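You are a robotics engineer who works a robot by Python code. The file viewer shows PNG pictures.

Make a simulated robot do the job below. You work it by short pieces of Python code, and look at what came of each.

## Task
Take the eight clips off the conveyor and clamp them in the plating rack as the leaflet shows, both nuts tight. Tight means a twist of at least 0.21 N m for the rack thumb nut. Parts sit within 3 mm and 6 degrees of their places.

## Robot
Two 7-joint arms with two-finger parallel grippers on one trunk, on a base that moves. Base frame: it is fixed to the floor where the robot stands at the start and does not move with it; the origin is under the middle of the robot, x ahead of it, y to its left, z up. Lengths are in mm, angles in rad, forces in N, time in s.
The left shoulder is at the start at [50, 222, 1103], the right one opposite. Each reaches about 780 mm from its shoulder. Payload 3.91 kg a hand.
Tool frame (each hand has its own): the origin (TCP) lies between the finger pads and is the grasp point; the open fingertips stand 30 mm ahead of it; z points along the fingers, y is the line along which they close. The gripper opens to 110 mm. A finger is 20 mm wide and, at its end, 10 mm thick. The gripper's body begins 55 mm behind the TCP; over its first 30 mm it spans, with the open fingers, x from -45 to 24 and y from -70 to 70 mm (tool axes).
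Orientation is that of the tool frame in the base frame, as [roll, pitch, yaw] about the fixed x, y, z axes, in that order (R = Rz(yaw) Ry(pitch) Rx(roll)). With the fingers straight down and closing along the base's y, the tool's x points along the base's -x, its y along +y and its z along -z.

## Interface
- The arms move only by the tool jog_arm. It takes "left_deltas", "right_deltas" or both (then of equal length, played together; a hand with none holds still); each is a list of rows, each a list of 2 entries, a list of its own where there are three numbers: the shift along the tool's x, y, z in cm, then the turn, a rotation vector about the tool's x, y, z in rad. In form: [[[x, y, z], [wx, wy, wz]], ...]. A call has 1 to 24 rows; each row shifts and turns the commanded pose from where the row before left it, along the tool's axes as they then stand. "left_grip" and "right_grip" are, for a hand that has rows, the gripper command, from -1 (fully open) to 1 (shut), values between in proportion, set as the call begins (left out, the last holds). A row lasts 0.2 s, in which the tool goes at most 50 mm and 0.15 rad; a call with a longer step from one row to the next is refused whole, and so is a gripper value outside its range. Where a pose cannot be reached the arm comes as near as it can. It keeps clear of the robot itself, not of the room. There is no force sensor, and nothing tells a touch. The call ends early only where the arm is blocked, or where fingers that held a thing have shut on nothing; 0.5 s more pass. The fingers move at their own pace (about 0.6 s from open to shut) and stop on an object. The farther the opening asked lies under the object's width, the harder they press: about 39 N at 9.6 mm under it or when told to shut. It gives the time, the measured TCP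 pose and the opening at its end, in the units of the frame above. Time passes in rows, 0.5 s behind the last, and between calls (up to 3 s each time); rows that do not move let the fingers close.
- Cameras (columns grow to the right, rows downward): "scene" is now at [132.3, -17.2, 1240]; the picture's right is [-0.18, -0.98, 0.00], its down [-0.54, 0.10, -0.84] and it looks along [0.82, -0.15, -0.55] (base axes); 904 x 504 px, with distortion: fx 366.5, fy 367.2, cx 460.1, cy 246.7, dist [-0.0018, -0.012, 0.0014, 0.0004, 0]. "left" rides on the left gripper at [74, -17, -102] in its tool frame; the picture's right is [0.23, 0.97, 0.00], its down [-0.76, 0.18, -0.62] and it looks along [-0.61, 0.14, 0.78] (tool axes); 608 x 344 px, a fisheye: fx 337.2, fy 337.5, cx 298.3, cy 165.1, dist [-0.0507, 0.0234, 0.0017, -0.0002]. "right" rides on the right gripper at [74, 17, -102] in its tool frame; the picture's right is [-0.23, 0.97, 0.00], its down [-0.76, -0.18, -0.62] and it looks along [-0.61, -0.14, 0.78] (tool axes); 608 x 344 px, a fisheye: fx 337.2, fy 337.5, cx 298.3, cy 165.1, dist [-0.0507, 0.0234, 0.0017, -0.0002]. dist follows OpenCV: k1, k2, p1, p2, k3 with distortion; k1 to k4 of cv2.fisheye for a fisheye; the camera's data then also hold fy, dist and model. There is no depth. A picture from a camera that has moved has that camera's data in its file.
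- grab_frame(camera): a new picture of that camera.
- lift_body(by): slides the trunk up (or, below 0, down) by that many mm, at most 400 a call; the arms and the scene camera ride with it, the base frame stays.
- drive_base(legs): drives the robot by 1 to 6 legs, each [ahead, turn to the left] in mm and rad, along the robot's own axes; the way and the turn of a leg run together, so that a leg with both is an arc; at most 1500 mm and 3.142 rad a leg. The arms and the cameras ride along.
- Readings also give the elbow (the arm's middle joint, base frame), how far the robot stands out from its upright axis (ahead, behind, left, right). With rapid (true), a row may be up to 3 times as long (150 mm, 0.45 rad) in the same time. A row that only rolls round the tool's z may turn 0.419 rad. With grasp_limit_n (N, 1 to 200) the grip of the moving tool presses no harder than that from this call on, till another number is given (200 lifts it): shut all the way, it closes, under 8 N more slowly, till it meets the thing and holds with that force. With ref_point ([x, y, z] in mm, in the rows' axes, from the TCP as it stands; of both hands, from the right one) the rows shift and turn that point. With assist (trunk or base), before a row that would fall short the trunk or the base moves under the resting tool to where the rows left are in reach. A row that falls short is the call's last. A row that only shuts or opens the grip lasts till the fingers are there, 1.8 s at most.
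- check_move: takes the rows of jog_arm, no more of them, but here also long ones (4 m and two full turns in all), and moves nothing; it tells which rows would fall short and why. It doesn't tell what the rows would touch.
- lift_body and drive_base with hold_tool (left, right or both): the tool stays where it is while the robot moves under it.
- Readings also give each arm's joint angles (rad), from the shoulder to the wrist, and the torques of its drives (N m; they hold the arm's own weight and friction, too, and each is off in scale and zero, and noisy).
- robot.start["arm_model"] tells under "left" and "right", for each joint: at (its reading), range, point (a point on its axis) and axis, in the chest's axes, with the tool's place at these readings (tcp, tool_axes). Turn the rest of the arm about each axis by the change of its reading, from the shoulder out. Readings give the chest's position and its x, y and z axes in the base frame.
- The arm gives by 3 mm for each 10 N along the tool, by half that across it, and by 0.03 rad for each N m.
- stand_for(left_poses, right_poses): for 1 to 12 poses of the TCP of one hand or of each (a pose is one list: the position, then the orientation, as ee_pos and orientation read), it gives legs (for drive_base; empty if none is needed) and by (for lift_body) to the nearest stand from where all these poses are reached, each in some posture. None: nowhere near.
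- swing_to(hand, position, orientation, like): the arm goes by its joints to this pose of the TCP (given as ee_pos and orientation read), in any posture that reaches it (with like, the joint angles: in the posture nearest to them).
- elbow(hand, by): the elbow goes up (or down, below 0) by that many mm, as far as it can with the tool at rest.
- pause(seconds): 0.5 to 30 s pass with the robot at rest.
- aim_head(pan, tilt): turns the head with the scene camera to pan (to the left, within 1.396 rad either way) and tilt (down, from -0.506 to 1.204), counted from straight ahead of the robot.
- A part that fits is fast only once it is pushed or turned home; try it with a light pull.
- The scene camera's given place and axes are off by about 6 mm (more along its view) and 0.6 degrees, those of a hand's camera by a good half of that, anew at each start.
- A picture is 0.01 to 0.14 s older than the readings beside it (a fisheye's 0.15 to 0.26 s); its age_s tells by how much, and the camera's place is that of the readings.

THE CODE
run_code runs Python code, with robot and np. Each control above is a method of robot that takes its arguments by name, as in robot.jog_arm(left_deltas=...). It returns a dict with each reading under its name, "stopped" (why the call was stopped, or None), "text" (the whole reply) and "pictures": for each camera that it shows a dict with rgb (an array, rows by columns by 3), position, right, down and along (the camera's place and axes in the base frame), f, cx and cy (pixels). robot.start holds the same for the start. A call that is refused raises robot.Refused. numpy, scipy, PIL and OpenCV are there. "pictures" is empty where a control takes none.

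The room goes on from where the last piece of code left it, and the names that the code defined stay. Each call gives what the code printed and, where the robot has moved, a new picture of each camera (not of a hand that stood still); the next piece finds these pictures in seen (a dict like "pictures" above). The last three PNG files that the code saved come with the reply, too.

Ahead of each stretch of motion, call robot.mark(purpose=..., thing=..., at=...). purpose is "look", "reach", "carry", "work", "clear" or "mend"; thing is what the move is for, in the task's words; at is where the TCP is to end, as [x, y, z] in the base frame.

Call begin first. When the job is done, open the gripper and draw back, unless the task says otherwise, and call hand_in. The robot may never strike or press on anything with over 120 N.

Request:
begin()

```text
The code runs in /workdir/runs/start0.
time_s: 0.0
left_ee_pos: [504.7, 139.4, 1069.2]
left_orientation: [-3.141, -0.001, 3.141]
left_width: 110.1
left_joint angles: [1.665, 0.435, -1.178, 1.319, 1.548, -2.011, 0.897]
left_joint torques: [13.76, -0.23, 5.48, -0.34, 0.01, -0.02, -0.03]
left_elbow: [328.2, 331.5, 1136.8]
right_ee_pos: [290.3, -180.4, 1173.5]
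right_orientation: [3.139, 0.0, 3.142]
right_width: 110.0
right_joint angles: [2.161, 0.824, -1.286, 1.974, -0.855, 2.011, -1.763]
right_joint torques: [8.47, -2.0, 3.98, -3.12, 0.13, -0.04, 0.01]
right_elbow: [226.3, -429.1, 1227.3]
trunk travel left (down, up): [-345.0, 137.0]
robot x, y, heading: [-2.3, 2.1, 0.002]
stands out: [552.0, 293.0, 404.0, 493.0]
chest position: [-0.4, -0.6, 1104.0]
chest axes: [[1.0, 0.0, 0.0], [0.0, 1.0, 0.0], [0.0, 0.0, 1.0]]
head pan, tilt: [-0.183, 0.581]
at 0 s; pictures: scene, right, left
```

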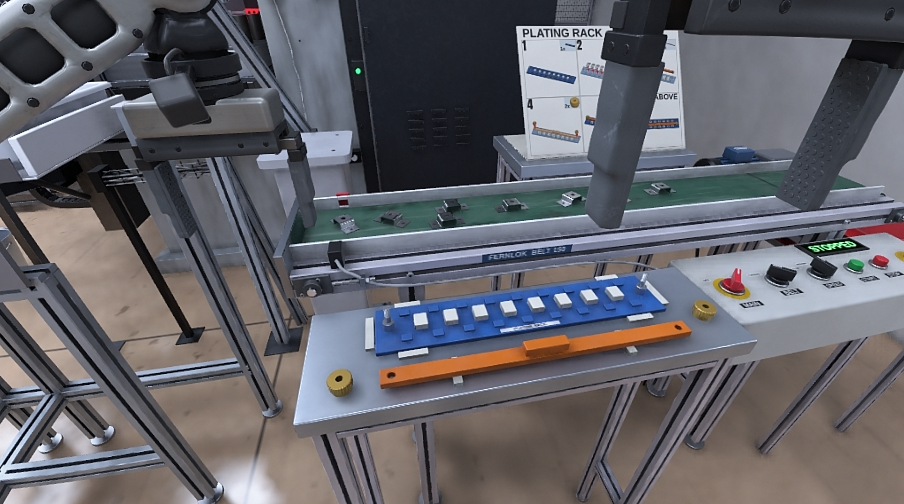

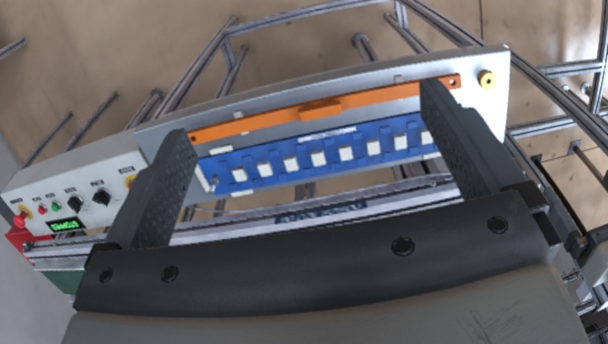

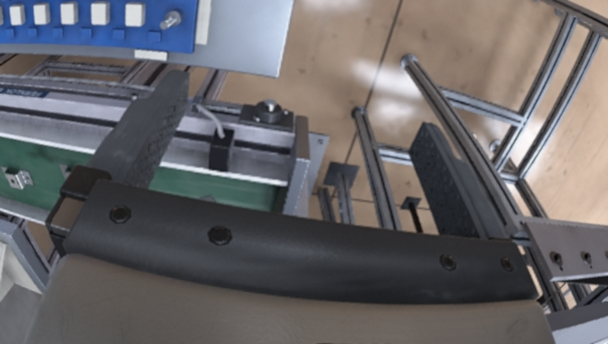

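```python
from PIL import Image
import cv2
S=robot.start
print(S.keys())
for k,v in S['pictures'].items():
    print(k,{a:b for a,b in v.items() if a!='rgb'})
print(S['arm_model'])
def crop(p,x0,y0,x1,y1,s,name):
    im=Image.fromarray(p['rgb'] if isinstance(p,dict) else p).crop((x0,y0,x1,y1))
    im=im.resize((int((x1-x0)*s),int((y1-y0)*s)),Image.BICUBIC); im.save(name)
P=S['pictures']
crop(P['scene'],500,10,710,170,6,'a.png')
crop(P['scene'],280,160,720,260,4,'b.png')
crop(P['scene'],290,260,760,440,3.5,'c.png')
```

```text
dict_keys(['stopped', 'text', 'time_s', 'left_ee_pos', 'left_orientation', 'left_width', 'left_joint angles', 'left_joint torques', 'left_elbow', 'right_ee_pos', 'right_orientation', 'right_width', 'right_joint angles', 'right_joint torques', 'right_elbow', 'trunk travel left (down, up)', 'robot x, y, heading', 'stands out', 'chest position', 'chest axes', 'head pan, tilt', 'pictures', 'arm_model'])
scene {'position': array([ 132.3,  -17.2, 1240. ]), 'right': array([-0.1824, -0.9832,  0.    ]), 'down': array([-0.5395,  0.1001, -0.836 ]), 'along': array([ 0.822 , -0.1525, -0.5487]), 'f': 366.5, 'cx': 460.1, 'cy': 246.7, 'fy': 367.2, 'dist': array([-0.0018, -0.012 ,  0.0014,  0.0004,  0.    ]), 'model': 'radial', 'age_s': 0.033}
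right {'position': array([ 217.1, -164.1, 1275.8]), 'right': array([0.2281, 0.9736, 0.0014]), 'down': array([ 0.7615, -0.1793,  0.6228]), 'along': array([ 0.6066, -0.1409, -0.7823]), 'f': 337.2, 'cx': 298.3, 'cy': 165.1, 'fy': 337.5, 'dist': array([-0.0507,  0.0234,  0.0017, -0.0002]), 'model': 'fisheye', 'age_s': 0.187}
left {'position': array([ 430.8,  122.8, 1171.2]), 'right': array([-0.2284,  0.9736, -0.0013]), 'down': array([0.7616, 0.1795, 0.6226]), 'along': array([ 0.6064,  0.1412, -0.7825]), 'f': 337.2, 'cx': 298.3, 'cy': 165.1, 'fy': 337.5, 'dist': array([-0.0507,  0.0234,  0.0017, -0.0002]), 'model': 'fisheye', 'age_s': 0.194}
{'left': {'at': [1.6647, 0.43529, -1.17862, 1.32017, 1.54793, -2.0101, 0.89762], 'range': [[-1.15192, 2.96706], [-0.40143, 2.56563], [-2.56563, 2.56563], [0.03491, 2.51327], [-2.86234, 2.86234], [-2.00713, 2.00713], [-3.00197, 3.00197]], 'point': [[50.0, 157.8, 0.0], [50.0, 222.2, 0.0], [130.6, 259.9, 7.6], [325.7, 331.0, 33.6], [393.5, 278.1, 72.4], [504.2, 139.6, 155.6], [504.2, 139.6, 100.6]], 'axis': [[0.0, -1.0, 0.0], [-0.0937, 0.0, 0.9956], [-0.9028, -0.4216, -0.085], [0.2471, -0.3466, -0.9049], [-0.565, 0.7071, -0.4251], [-0.7813, -0.6241, 0.0004], [0.0004, 0.0001, 1.0]], 'slides': [False, False, False, False, False, False, False], 'tcp': [504.1, 139.6, -34.4], 'tool_axes': [[-1.0, -0.0008, 0.0004], [-0.0008, 1.0, -0.0001], [-0.0004, -0.0001, -1.0]]}, 'right': {'at': [2.16089, 0.8231, -1.28666, 1.97449, -0.85573, 2.00992, -1.76243], 'range': [[-1.15192, 2.96706], [-0.40143, 2.56563], [-2.56563, 2.56563], [0.03491, 2.51327], [-2.86234, 2.86234], [-2.00713, 2.00713], [-3.00197, 3.00197]], 'point': [[50.0, -157.8, 0.0], [50.0, -222.2, 0.0], [100.4, -287.7, 33.8], [226.7, -427.4, 125.1], [256.4, -353.9, 176.2], [290.1, -179.9, 259.6],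 [290.1, -179.9, 204.6]], 'axis': [[0.0, -1.0, 0.0], [0.5564, 0.0, -0.8309], [0.565, -0.7332, 0.3784], [-0.7049, -0.1906, 0.6832], [0.1724, 0.8883, 0.4257], [-0.9817, 0.1905, -0.0001], [0.0002, 0.0006, -1.0]], 'slides': [False, False, False, False, False, False, False], 'tcp': [290.2, -179.8, 69.6], 'tool_axes': [[-1.0, 0.0, -0.0002], [0.0, 1.0, 0.0006], [0.0002, 0.0006, -1.0]]}}
at 0 s; pictures: a.png, b.png, c.png
```

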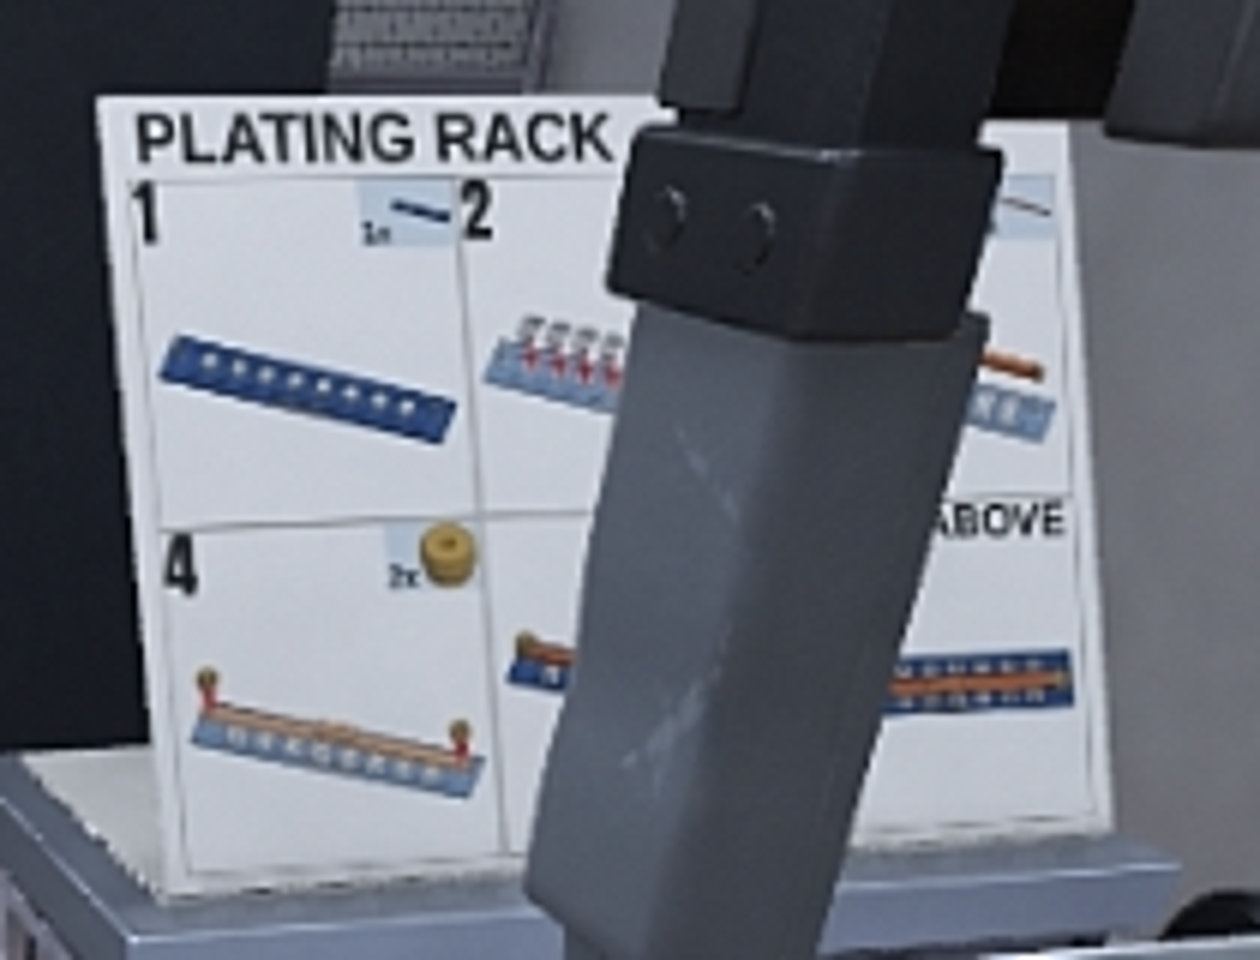

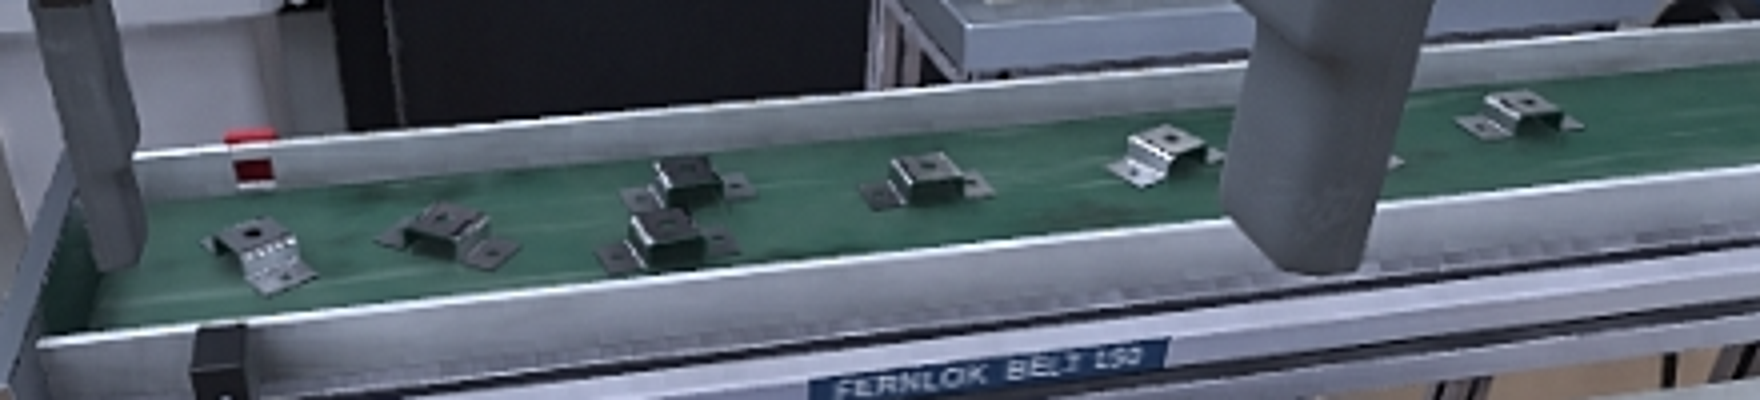

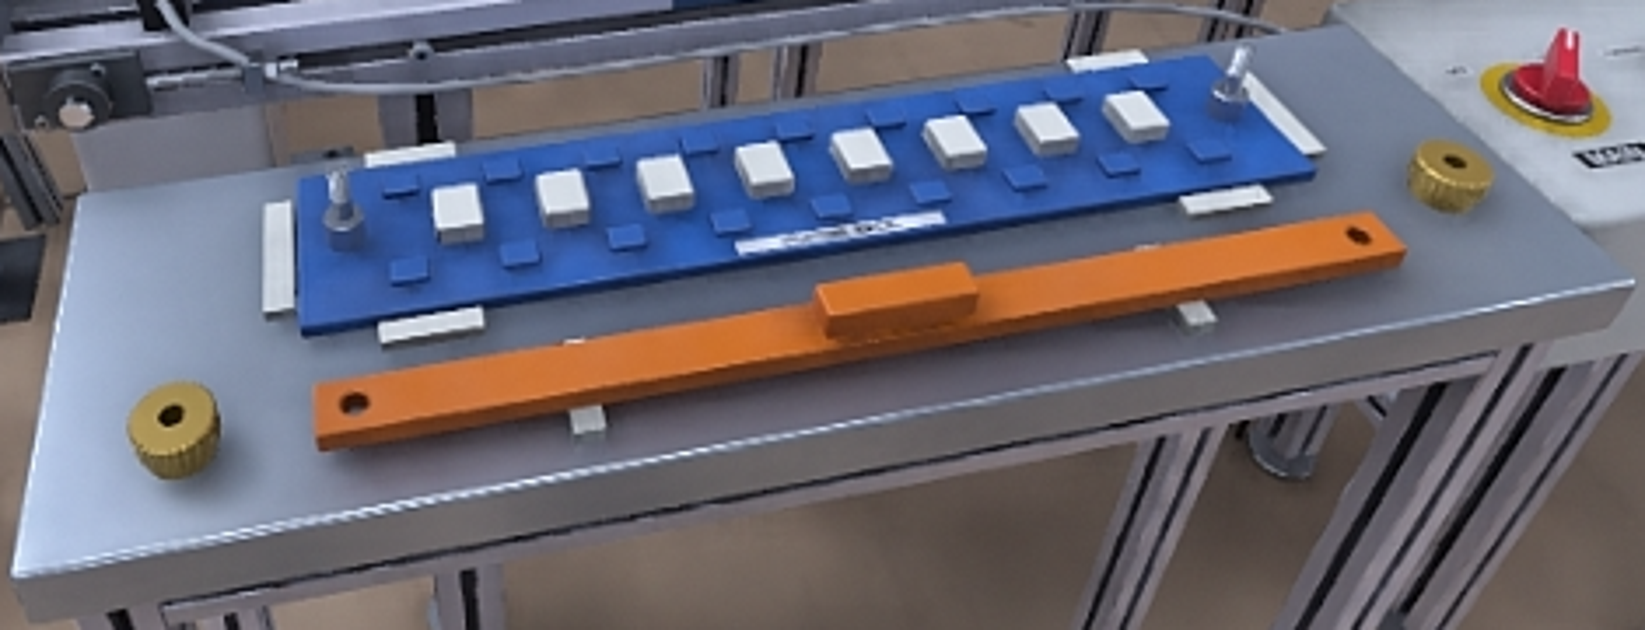

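```python
from scipy.spatial.transform import Rotation as Rot
from scipy.optimize import least_squares
def K(p): return np.array([[p['f'],0,p['cx']],[0,p['fy'],p['cy']],[0,0,1.]])
def Rc(p):
    M=np.array([p['right'],p['down'],p['along']],float)
    U,_,Vt=np.linalg.svd(M); return U@Vt
def ray(p,uv):
    a=np.array(uv,float).reshape(-1,1,2)
    if p['model']=='fisheye': n=cv2.fisheye.undistortPoints(a,K(p),np.array(p['dist'],float))
    else: n=cv2.undistortPoints(a,K(p),np.array(p['dist'],float))
    n=n.reshape(-1,2); d=np.c_[n,np.ones(len(n))]@Rc(p)
    d/=np.linalg.norm(d,axis=1)[:,None]
    return d if np.ndim(uv)>1 else d[0]
def proj(p,X):
    X=np.array(X,float); c=((X.reshape(-1,3)-p['position'])@Rc(p).T)
    if p['model']=='fisheye':
        r=np.hypot(c[:,0],c[:,1])+1e-12; th=np.arctan2(r,c[:,2]); k=p['dist']
        td=th*(1+k[0]*th**2+k[1]*th**4+k[2]*th**6+k[3]*th**8)
        uv=np.c_[p['f']*td*c[:,0]/r+p['cx'],p['fy']*td*c[:,1]/r+p['cy']]
    else:
        uv=cv2.projectPoints(c.reshape(-1,1,3),np.zeros(3),np.zeros(3),K(p),np.array(p['dist'],float))[0].reshape(-1,2)
    return uv if X.ndim>1 else uv[0]
def onz(p,uv,z):
    d=ray(p,uv); t=(z-p['position'][2])/d[...,2]
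    return p['position']+d*t[...,None]
def tri(obs):
    A=np.zeros((3,3));b=np.zeros(3)
    for p,uv in obs:
        d=ray(p,uv);M=np.eye(3)-np.outer(d,d);A+=M;b+=M@p['position']
    X=np.linalg.solve(A,b)
    return X,[np.round(proj(p,X)-np.array(uv),1) for p,uv in obs]
from PIL import ImageDraw
def zoom(p,x0,y0,x1,y1,s,name,step=10,pts=None,polys=None,gain=1.0):
    a=p['rgb'] if isinstance(p,dict) else p
    if gain!=1: a=np.clip(255*(a/255.)**(1/gain),0,255).astype(np.uint8)
    x0,y0,x1,y1=[int(v) for v in (x0,y0,x1,y1)]
    im=Image.fromarray(a).crop((x0,y0,x1,y1)).resize((int((x1-x0)*s),int((y1-y0)*s)),Image.BICUBIC)
    d=ImageDraw.Draw(im)
    T=lambda u,v:((u-x0+.5)*s,(v-y0+.5)*s)
    if step:
        for u in range((x0//step+1)*step,x1,step):
            X,_=T(u,0); d.line([X,0,X,8],fill=(255,255,0)); d.text((X+2,8),str(u),fill=(255,255,0))
        for v in range((y0//step+1)*step,y1,step):
            _,Y=T(0,v); d.line([0,Y,8,Y],fill=(255,255,0)); d.text((10,Y-5),str(v),fill=(255,255,0))
    if pts is not None:
        for u,v in pts:
            X,Y=T(u,v); d.ellipse([X-2,Y-2,X+2,Y+2],fill=(255,0,0))
    if polys is not None:
        for pl in polys: d.line([T(u,v) for u,v in pl],fill=(255,0,0),width=1)
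    if name: im.save(name)
    return im
np.set_printoptions(precision=2,suppress=True,linewidth=150)
zoom(P['right'],170,40,520,210,5,'a.png')
zoom(P['left'],0,0,300,220,5,'b.png')
zoom(P['scene'],300,280,520,430,7,'c.png')
```

```text
at 0 s; pictures: a.png, b.png, c.png
```

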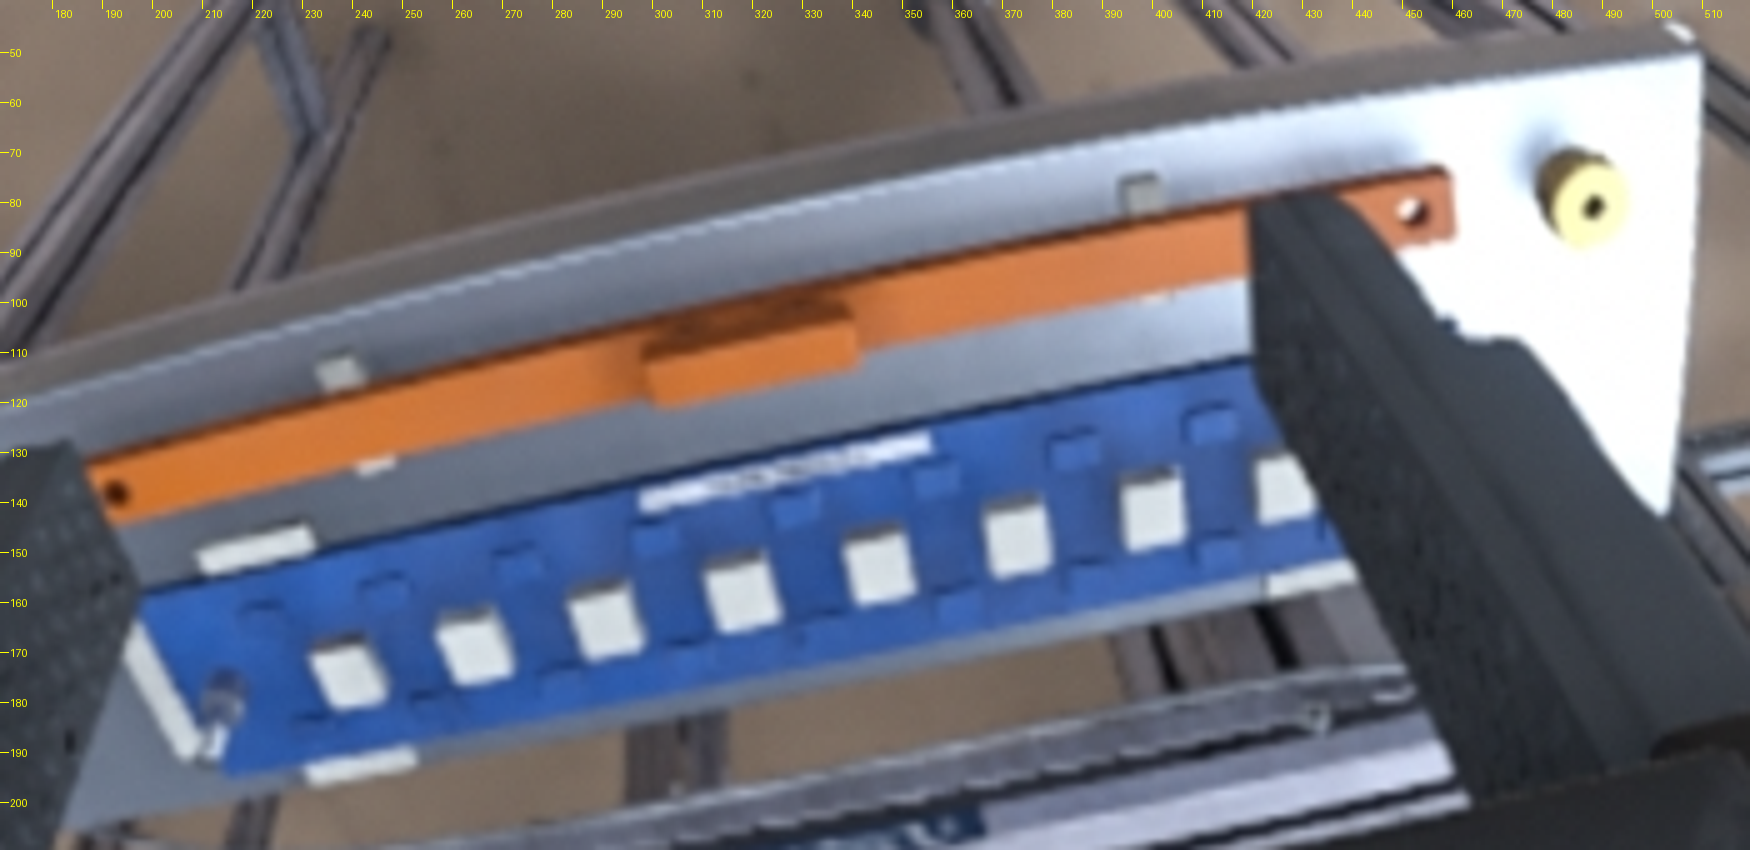

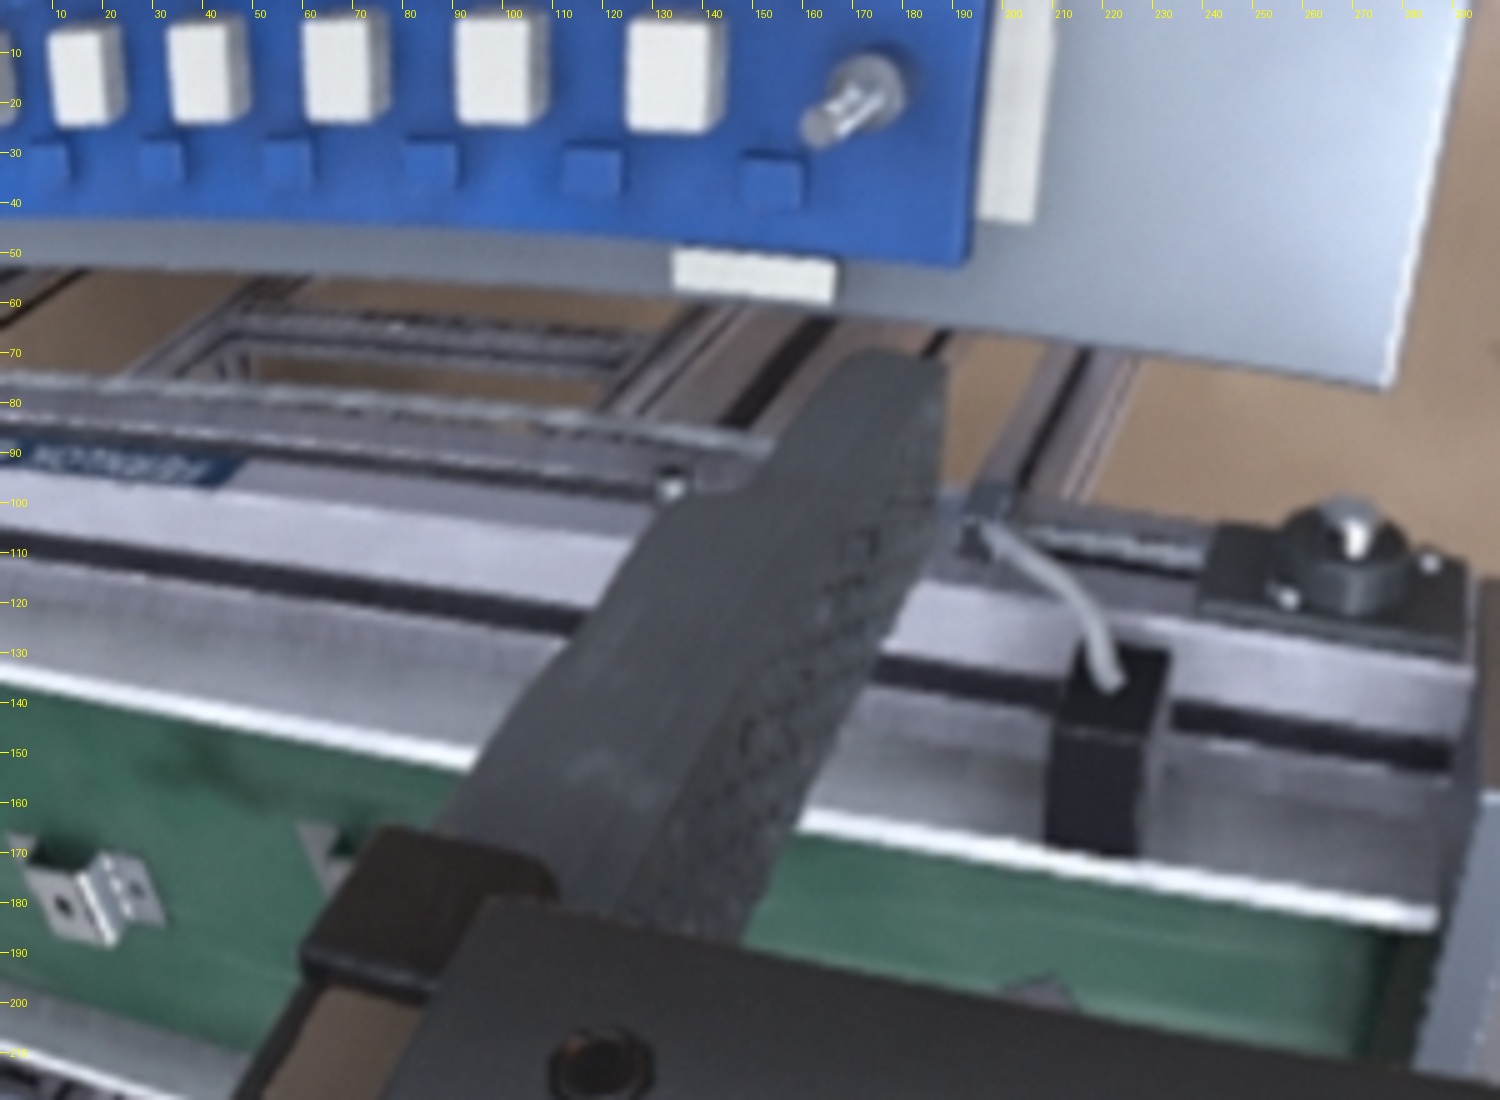

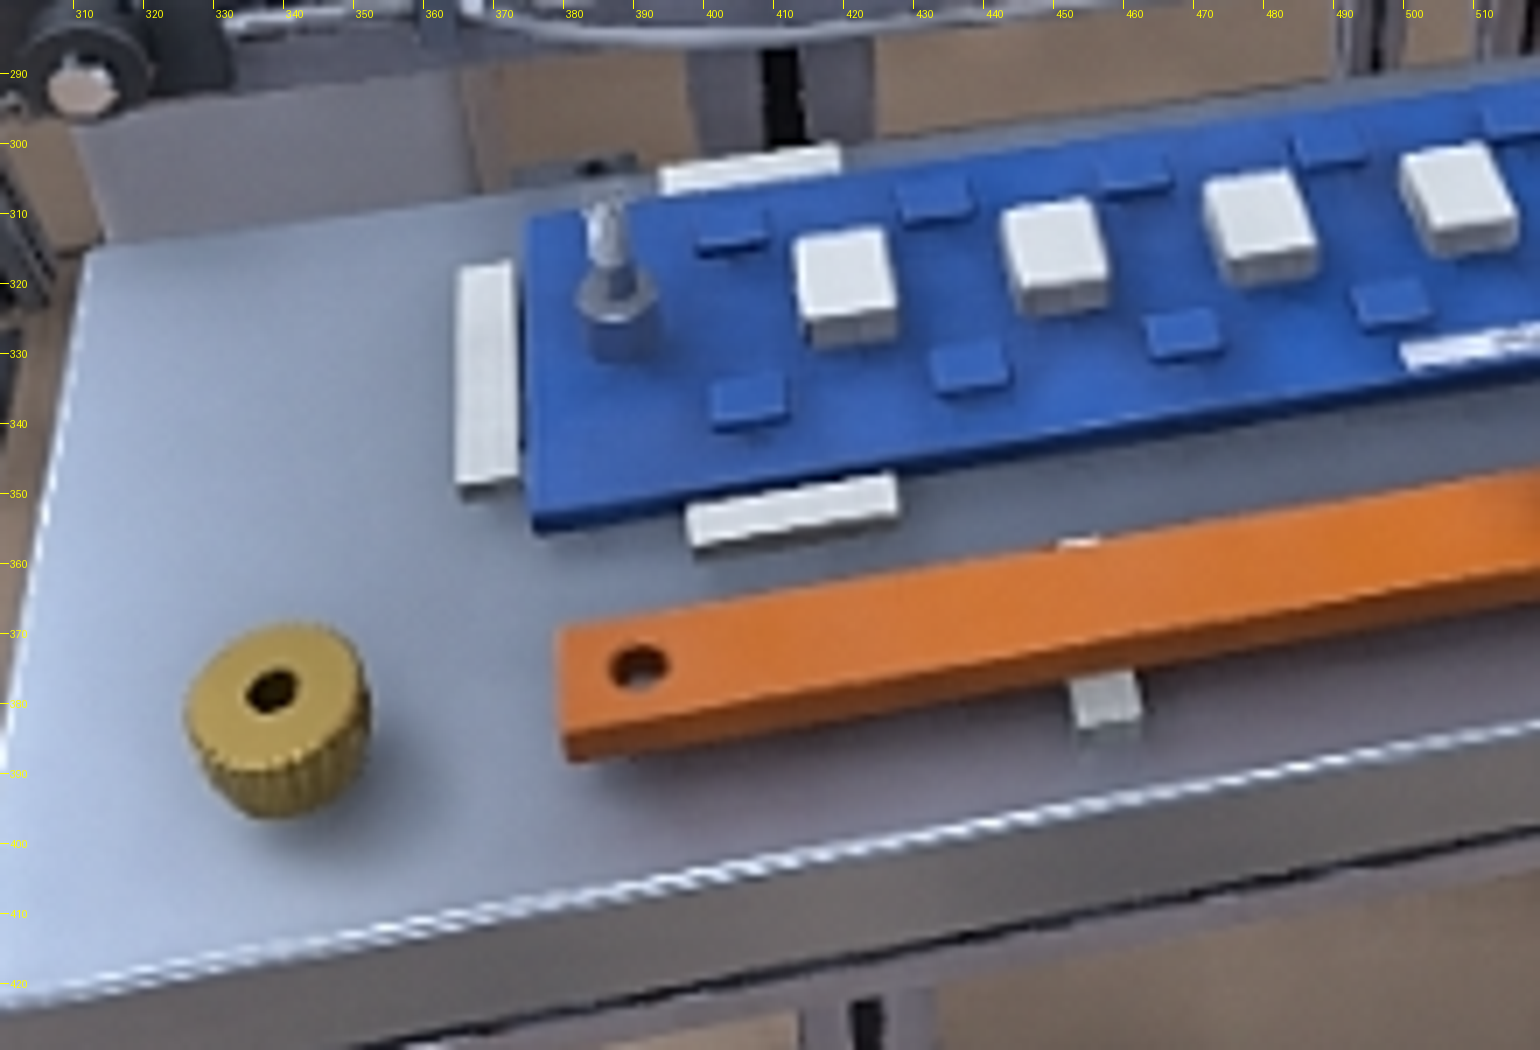

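```python
s,r,l=P['scene'],P['right'],P['left']
print('nutL',tri([(s,(338.4,378.2)),(r,(488.2,80.7))]))
print('barholeL',tri([(s,(390.8,374.8)),(r,(452,81.8))]))
print('barholeR',tri([(s,(677.7,327.0)),(r,(192.7,138.2))]))
print('sad1',tri([(s,(420.2,318.4)),(l,(133.2,14.6))]))
print('sad2',tri([(s,(450.2,314.3)),(l,(98.5,13.2)),(r,(400.3,142.3))]))
print('sad3',tri([(s,(479.4,310.0)),(l,(67,13.8)),(r,(373.3,147.8))]))
print('sad4',tri([(s,(507.7,306.0)),(l,(39.5,14.5)),(r,(345.6,153.6))]))
print('studL top',tri([(s,(386,310)),(l,(163.3,25))]))
print('rack corner far left',tri([(s,(374.5,310.5)),(l,(192.5,53))]))
print('table far left',tri([(s,(312,315.5)),(l,(277.5,77))]))
print('table near left',tri([(s,(294,424.5)),(r,(509.5,50.5))]))
print('clip',tri([(s,(445,215.3)),(l,(12.2,180.5))]),tri([(s,(451,201.5)),(l,(12.2,180.5))]),tri([(s,(511,200.8)),(l,(12.2,180.5))]))
zoom(P['scene'],520,260,740,370,7,'a.png')
zoom(P['scene'],320,180,490,245,10,'b.png')
zoom(P['scene'],490,165,690,230,9,'c.png')
```

```text
nutL (array([452.1 ,  80.66, 848.76]), [array([-0.7, -1. ]), array([-0.6, -0.7])])
barholeL (array([444.95,  15.46, 849.33]), [array([-0.7, -1.1]), array([-0.7, -0.8])])
barholeR (array([ 445.4 , -386.11,  861.48]), [array([-3. , -2.3]), array([-2.1, -2.1])])
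sad1 (array([525.51, -29.03, 857.47]), [array([-1.3,  1.4]), array([-2.4,  1.3])])
sad2 (array([528.8 , -73.93, 857.2 ]), [array([-1.2,  0.2]), array([-3.1,  3.3]), array([-0. , -2.7])])
sad3 (array([ 530.34, -118.37,  857.  ]), [array([-1.5,  0.1]), array([-2.6,  2.8]), array([-0.4, -2.4])])
sad4 (array([ 531.74, -162.88,  856.61]), [array([-1.6, -0. ]), array([-2.4,  2.6]), array([-0.6, -2.5])])
studL top (array([524.55,  16.72, 883.82]), [array([-0.9,  0.9]), array([-1.6,  0.8])])
rack corner far left (array([563.24,  38.29, 849.73]), [array([-1.6,  1.4]), array([-2.7,  1.3])])
table far left (array([574.11, 131.64, 846.83]), [array([-1.3,  0.7]), array([-1.9,  0.6])])
table near left (array([413.42, 132.89, 826.92]), [array([-1.1, -1.7]), array([-1. , -1.1])])
clip (array([621.18, -87.88, 995.09]), [array([  1.9, -12.9]), array([ 10.2, -18.2])]) (array([633.71, -97.92, 998.73]), [array([ 1.1, -5.5]), array([ 4.7, -7.3])]) (array([ 762.54, -236.07,  911.06]), [array([-0.7,  2.3]), array([-1.8,  2.4])])
at 0 s; pictures: a.png, b.png, c.png
```

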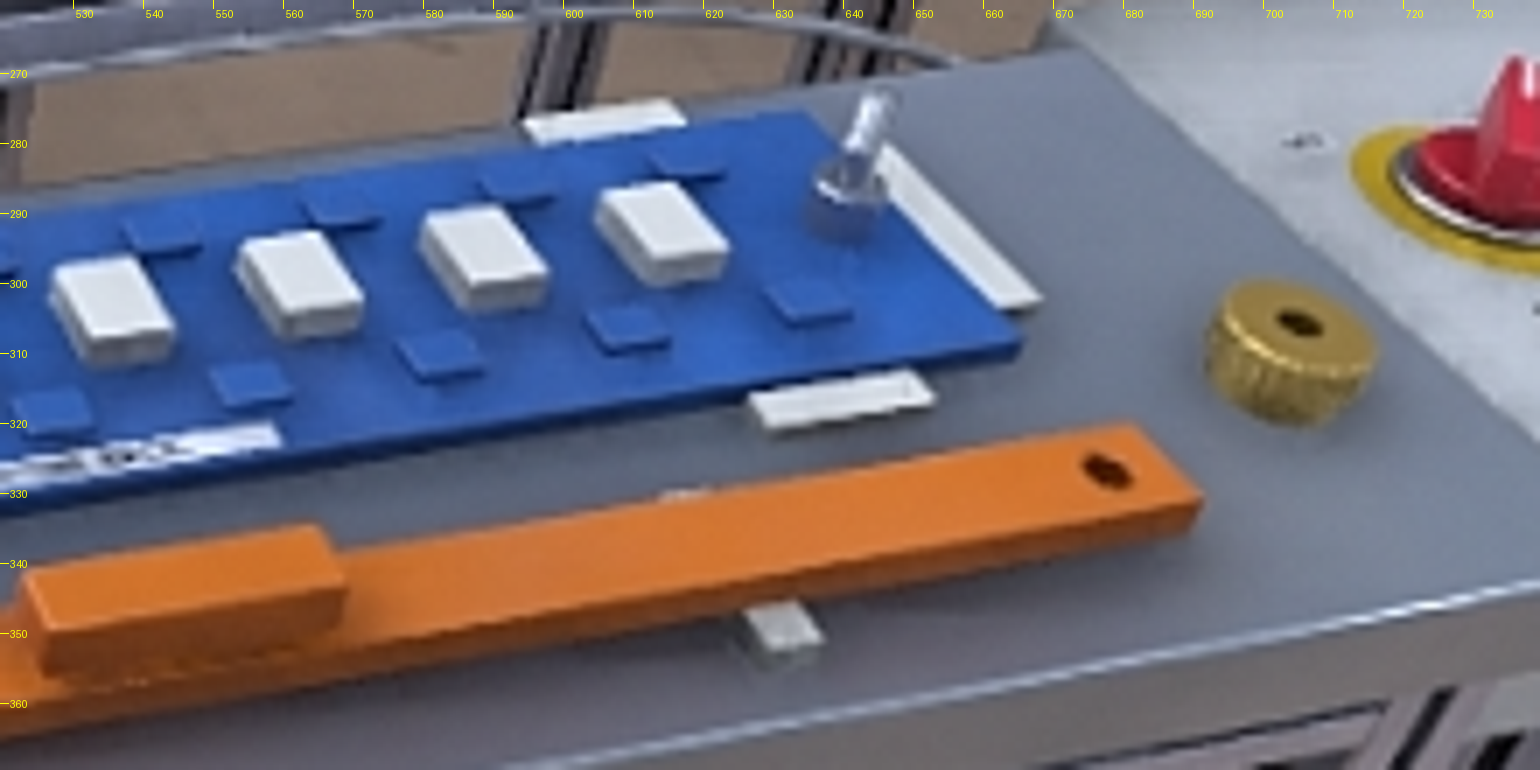

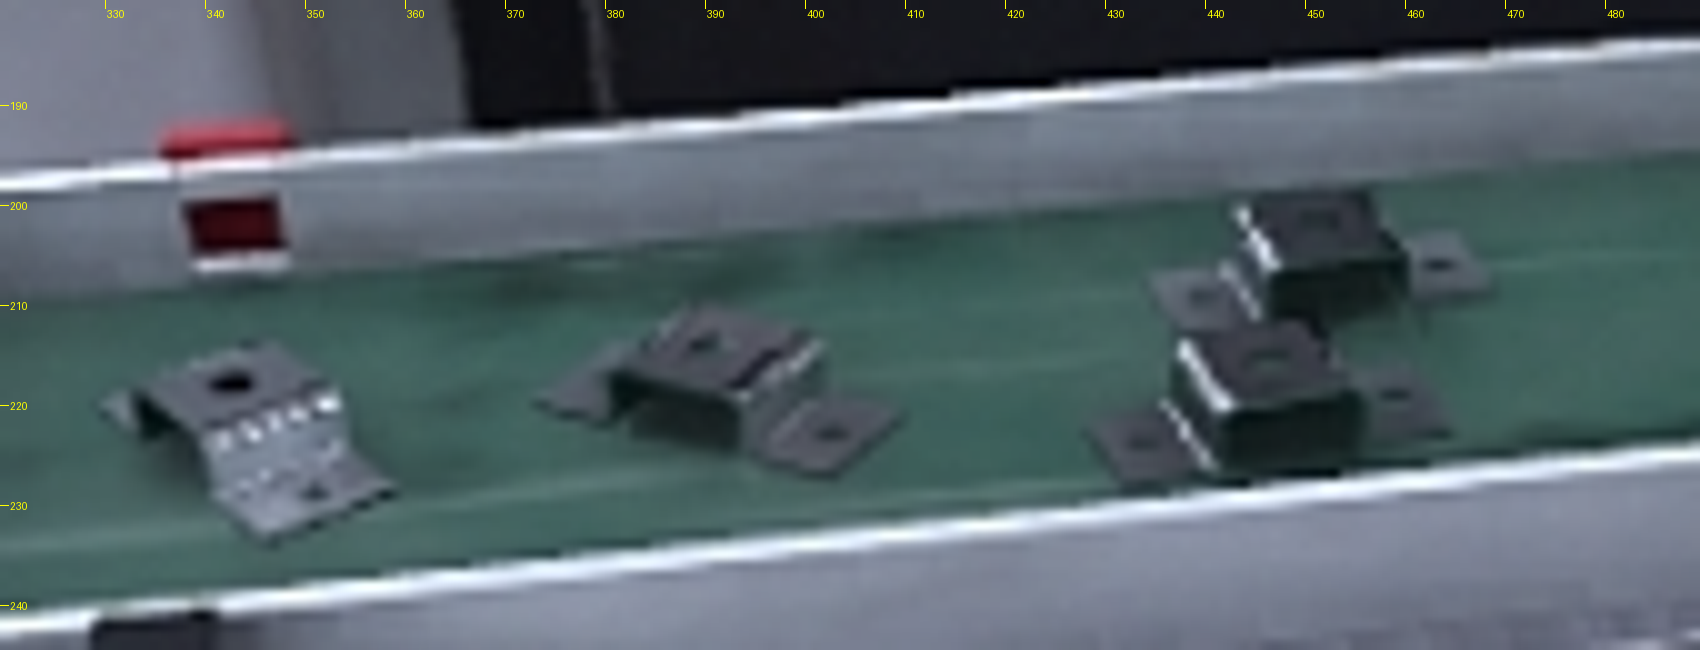

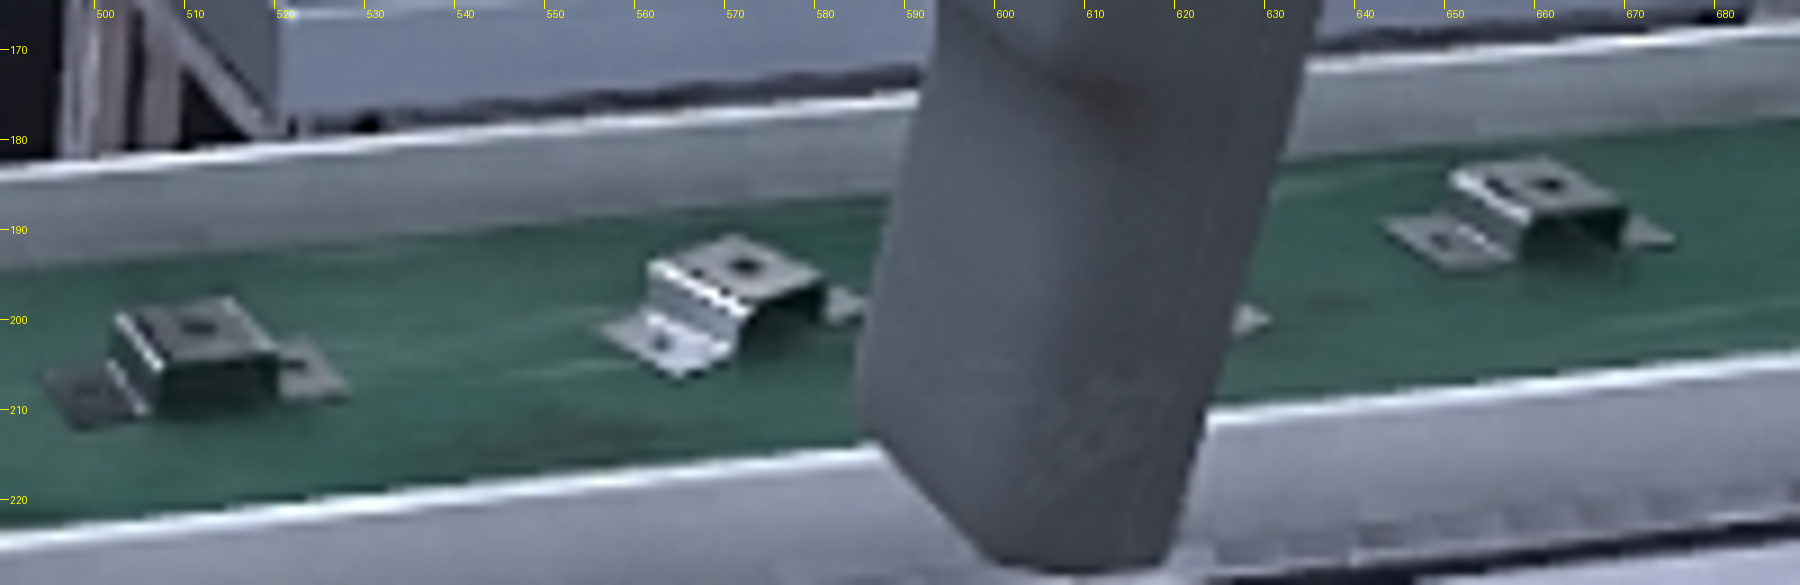

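```python
robot.mark(purpose="look",thing="leaflet",at=list(S['right_ee_pos']))
h1=robot.aim_head(pan=0.12,tilt=0.35)
print(h1['text'])
H1=h1['pictures']['scene'] if h1['pictures'] else robot.grab_frame(camera='scene')['pictures']['scene']
robot.mark(purpose="look",thing="floor in front of the rack's table",at=list(S['right_ee_pos']))
h2=robot.aim_head(pan=-0.2,tilt=1.2)
H2=h2['pictures']['scene'] if h2['pictures'] else robot.grab_frame(camera='scene')['pictures']['scene']
print({a:b for a,b in H1.items() if a!='rgb'});print({a:b for a,b in H2.items() if a!='rgb'})
zoom(H1,0,0,904,504,2,'a.png',step=50)
zoom(H1,620,60,904,300,5,'b.png',step=0)
zoom(H2,0,0,904,504,2,'c.png',step=50)
```

```text
time_s: 1.2
left_ee_pos: [504.7, 139.4, 1069.2]
left_orientation: [-3.141, -0.001, 3.141]
left_width: 110.1
left_joint angles: [1.665, 0.435, -1.178, 1.319, 1.548, -2.011, 0.897]
left_joint torques: [13.85, -0.13, 5.39, -0.23, 0.01, -0.01, -0.03]
left_elbow: [328.2, 331.5, 1136.8]
right_ee_pos: [290.3, -180.4, 1173.5]
right_orientation: [3.139, 0.0, 3.142]
right_width: 110.0
right_joint angles: [2.161, 0.824, -1.286, 1.974, -0.855, 2.011, -1.763]
right_joint torques: [8.46, -2.14, 3.91, -3.03, 0.1, -0.02, 0.01]
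right_elbow: [226.3, -429.1, 1227.3]
trunk travel left (down, up): [-345.0, 137.0]
robot x, y, heading: [-2.3, 2.1, 0.002]
stands out: [552.0, 293.0, 404.0, 493.0]
chest position: [-0.4, -0.6, 1104.0]
chest axes: [[1.0, 0.0, 0.0], [0.0, 1.0, 0.0], [0.0, 0.0, 1.0]]
head pan, tilt: [0.119, 0.351]
{'position': array([ 137.9,   11.7, 1262.3]), 'right': array([ 0.12, -0.99,  0.  ]), 'down': array([-0.34, -0.04, -0.94]), 'along': array([ 0.93,  0.11, -0.34]), 'f': 366.5, 'cx': 460.1, 'cy': 246.7, 'fy': 367.2, 'dist': array([-0.  , -0.01,  0.  ,  0.  ,  0.  ]), 'model': 'radial', 'age_s': 0.034}
{'position': array([  96.8,  -11.6, 1191.4]), 'right': array([-0.2 , -0.98,  0.  ]), 'down': array([-0.91,  0.19, -0.36]), 'along': array([ 0.35, -0.07, -0.93]), 'f': 366.5, 'cx': 460.1, 'cy': 246.7, 'fy': 367.2, 'dist': array([-0.  , -0.01,  0.  ,  0.  ,  0.  ]), 'model': 'radial', 'age_s': 0.04}
at 3 s; pictures: scene, a.png, b.png, c.png
```

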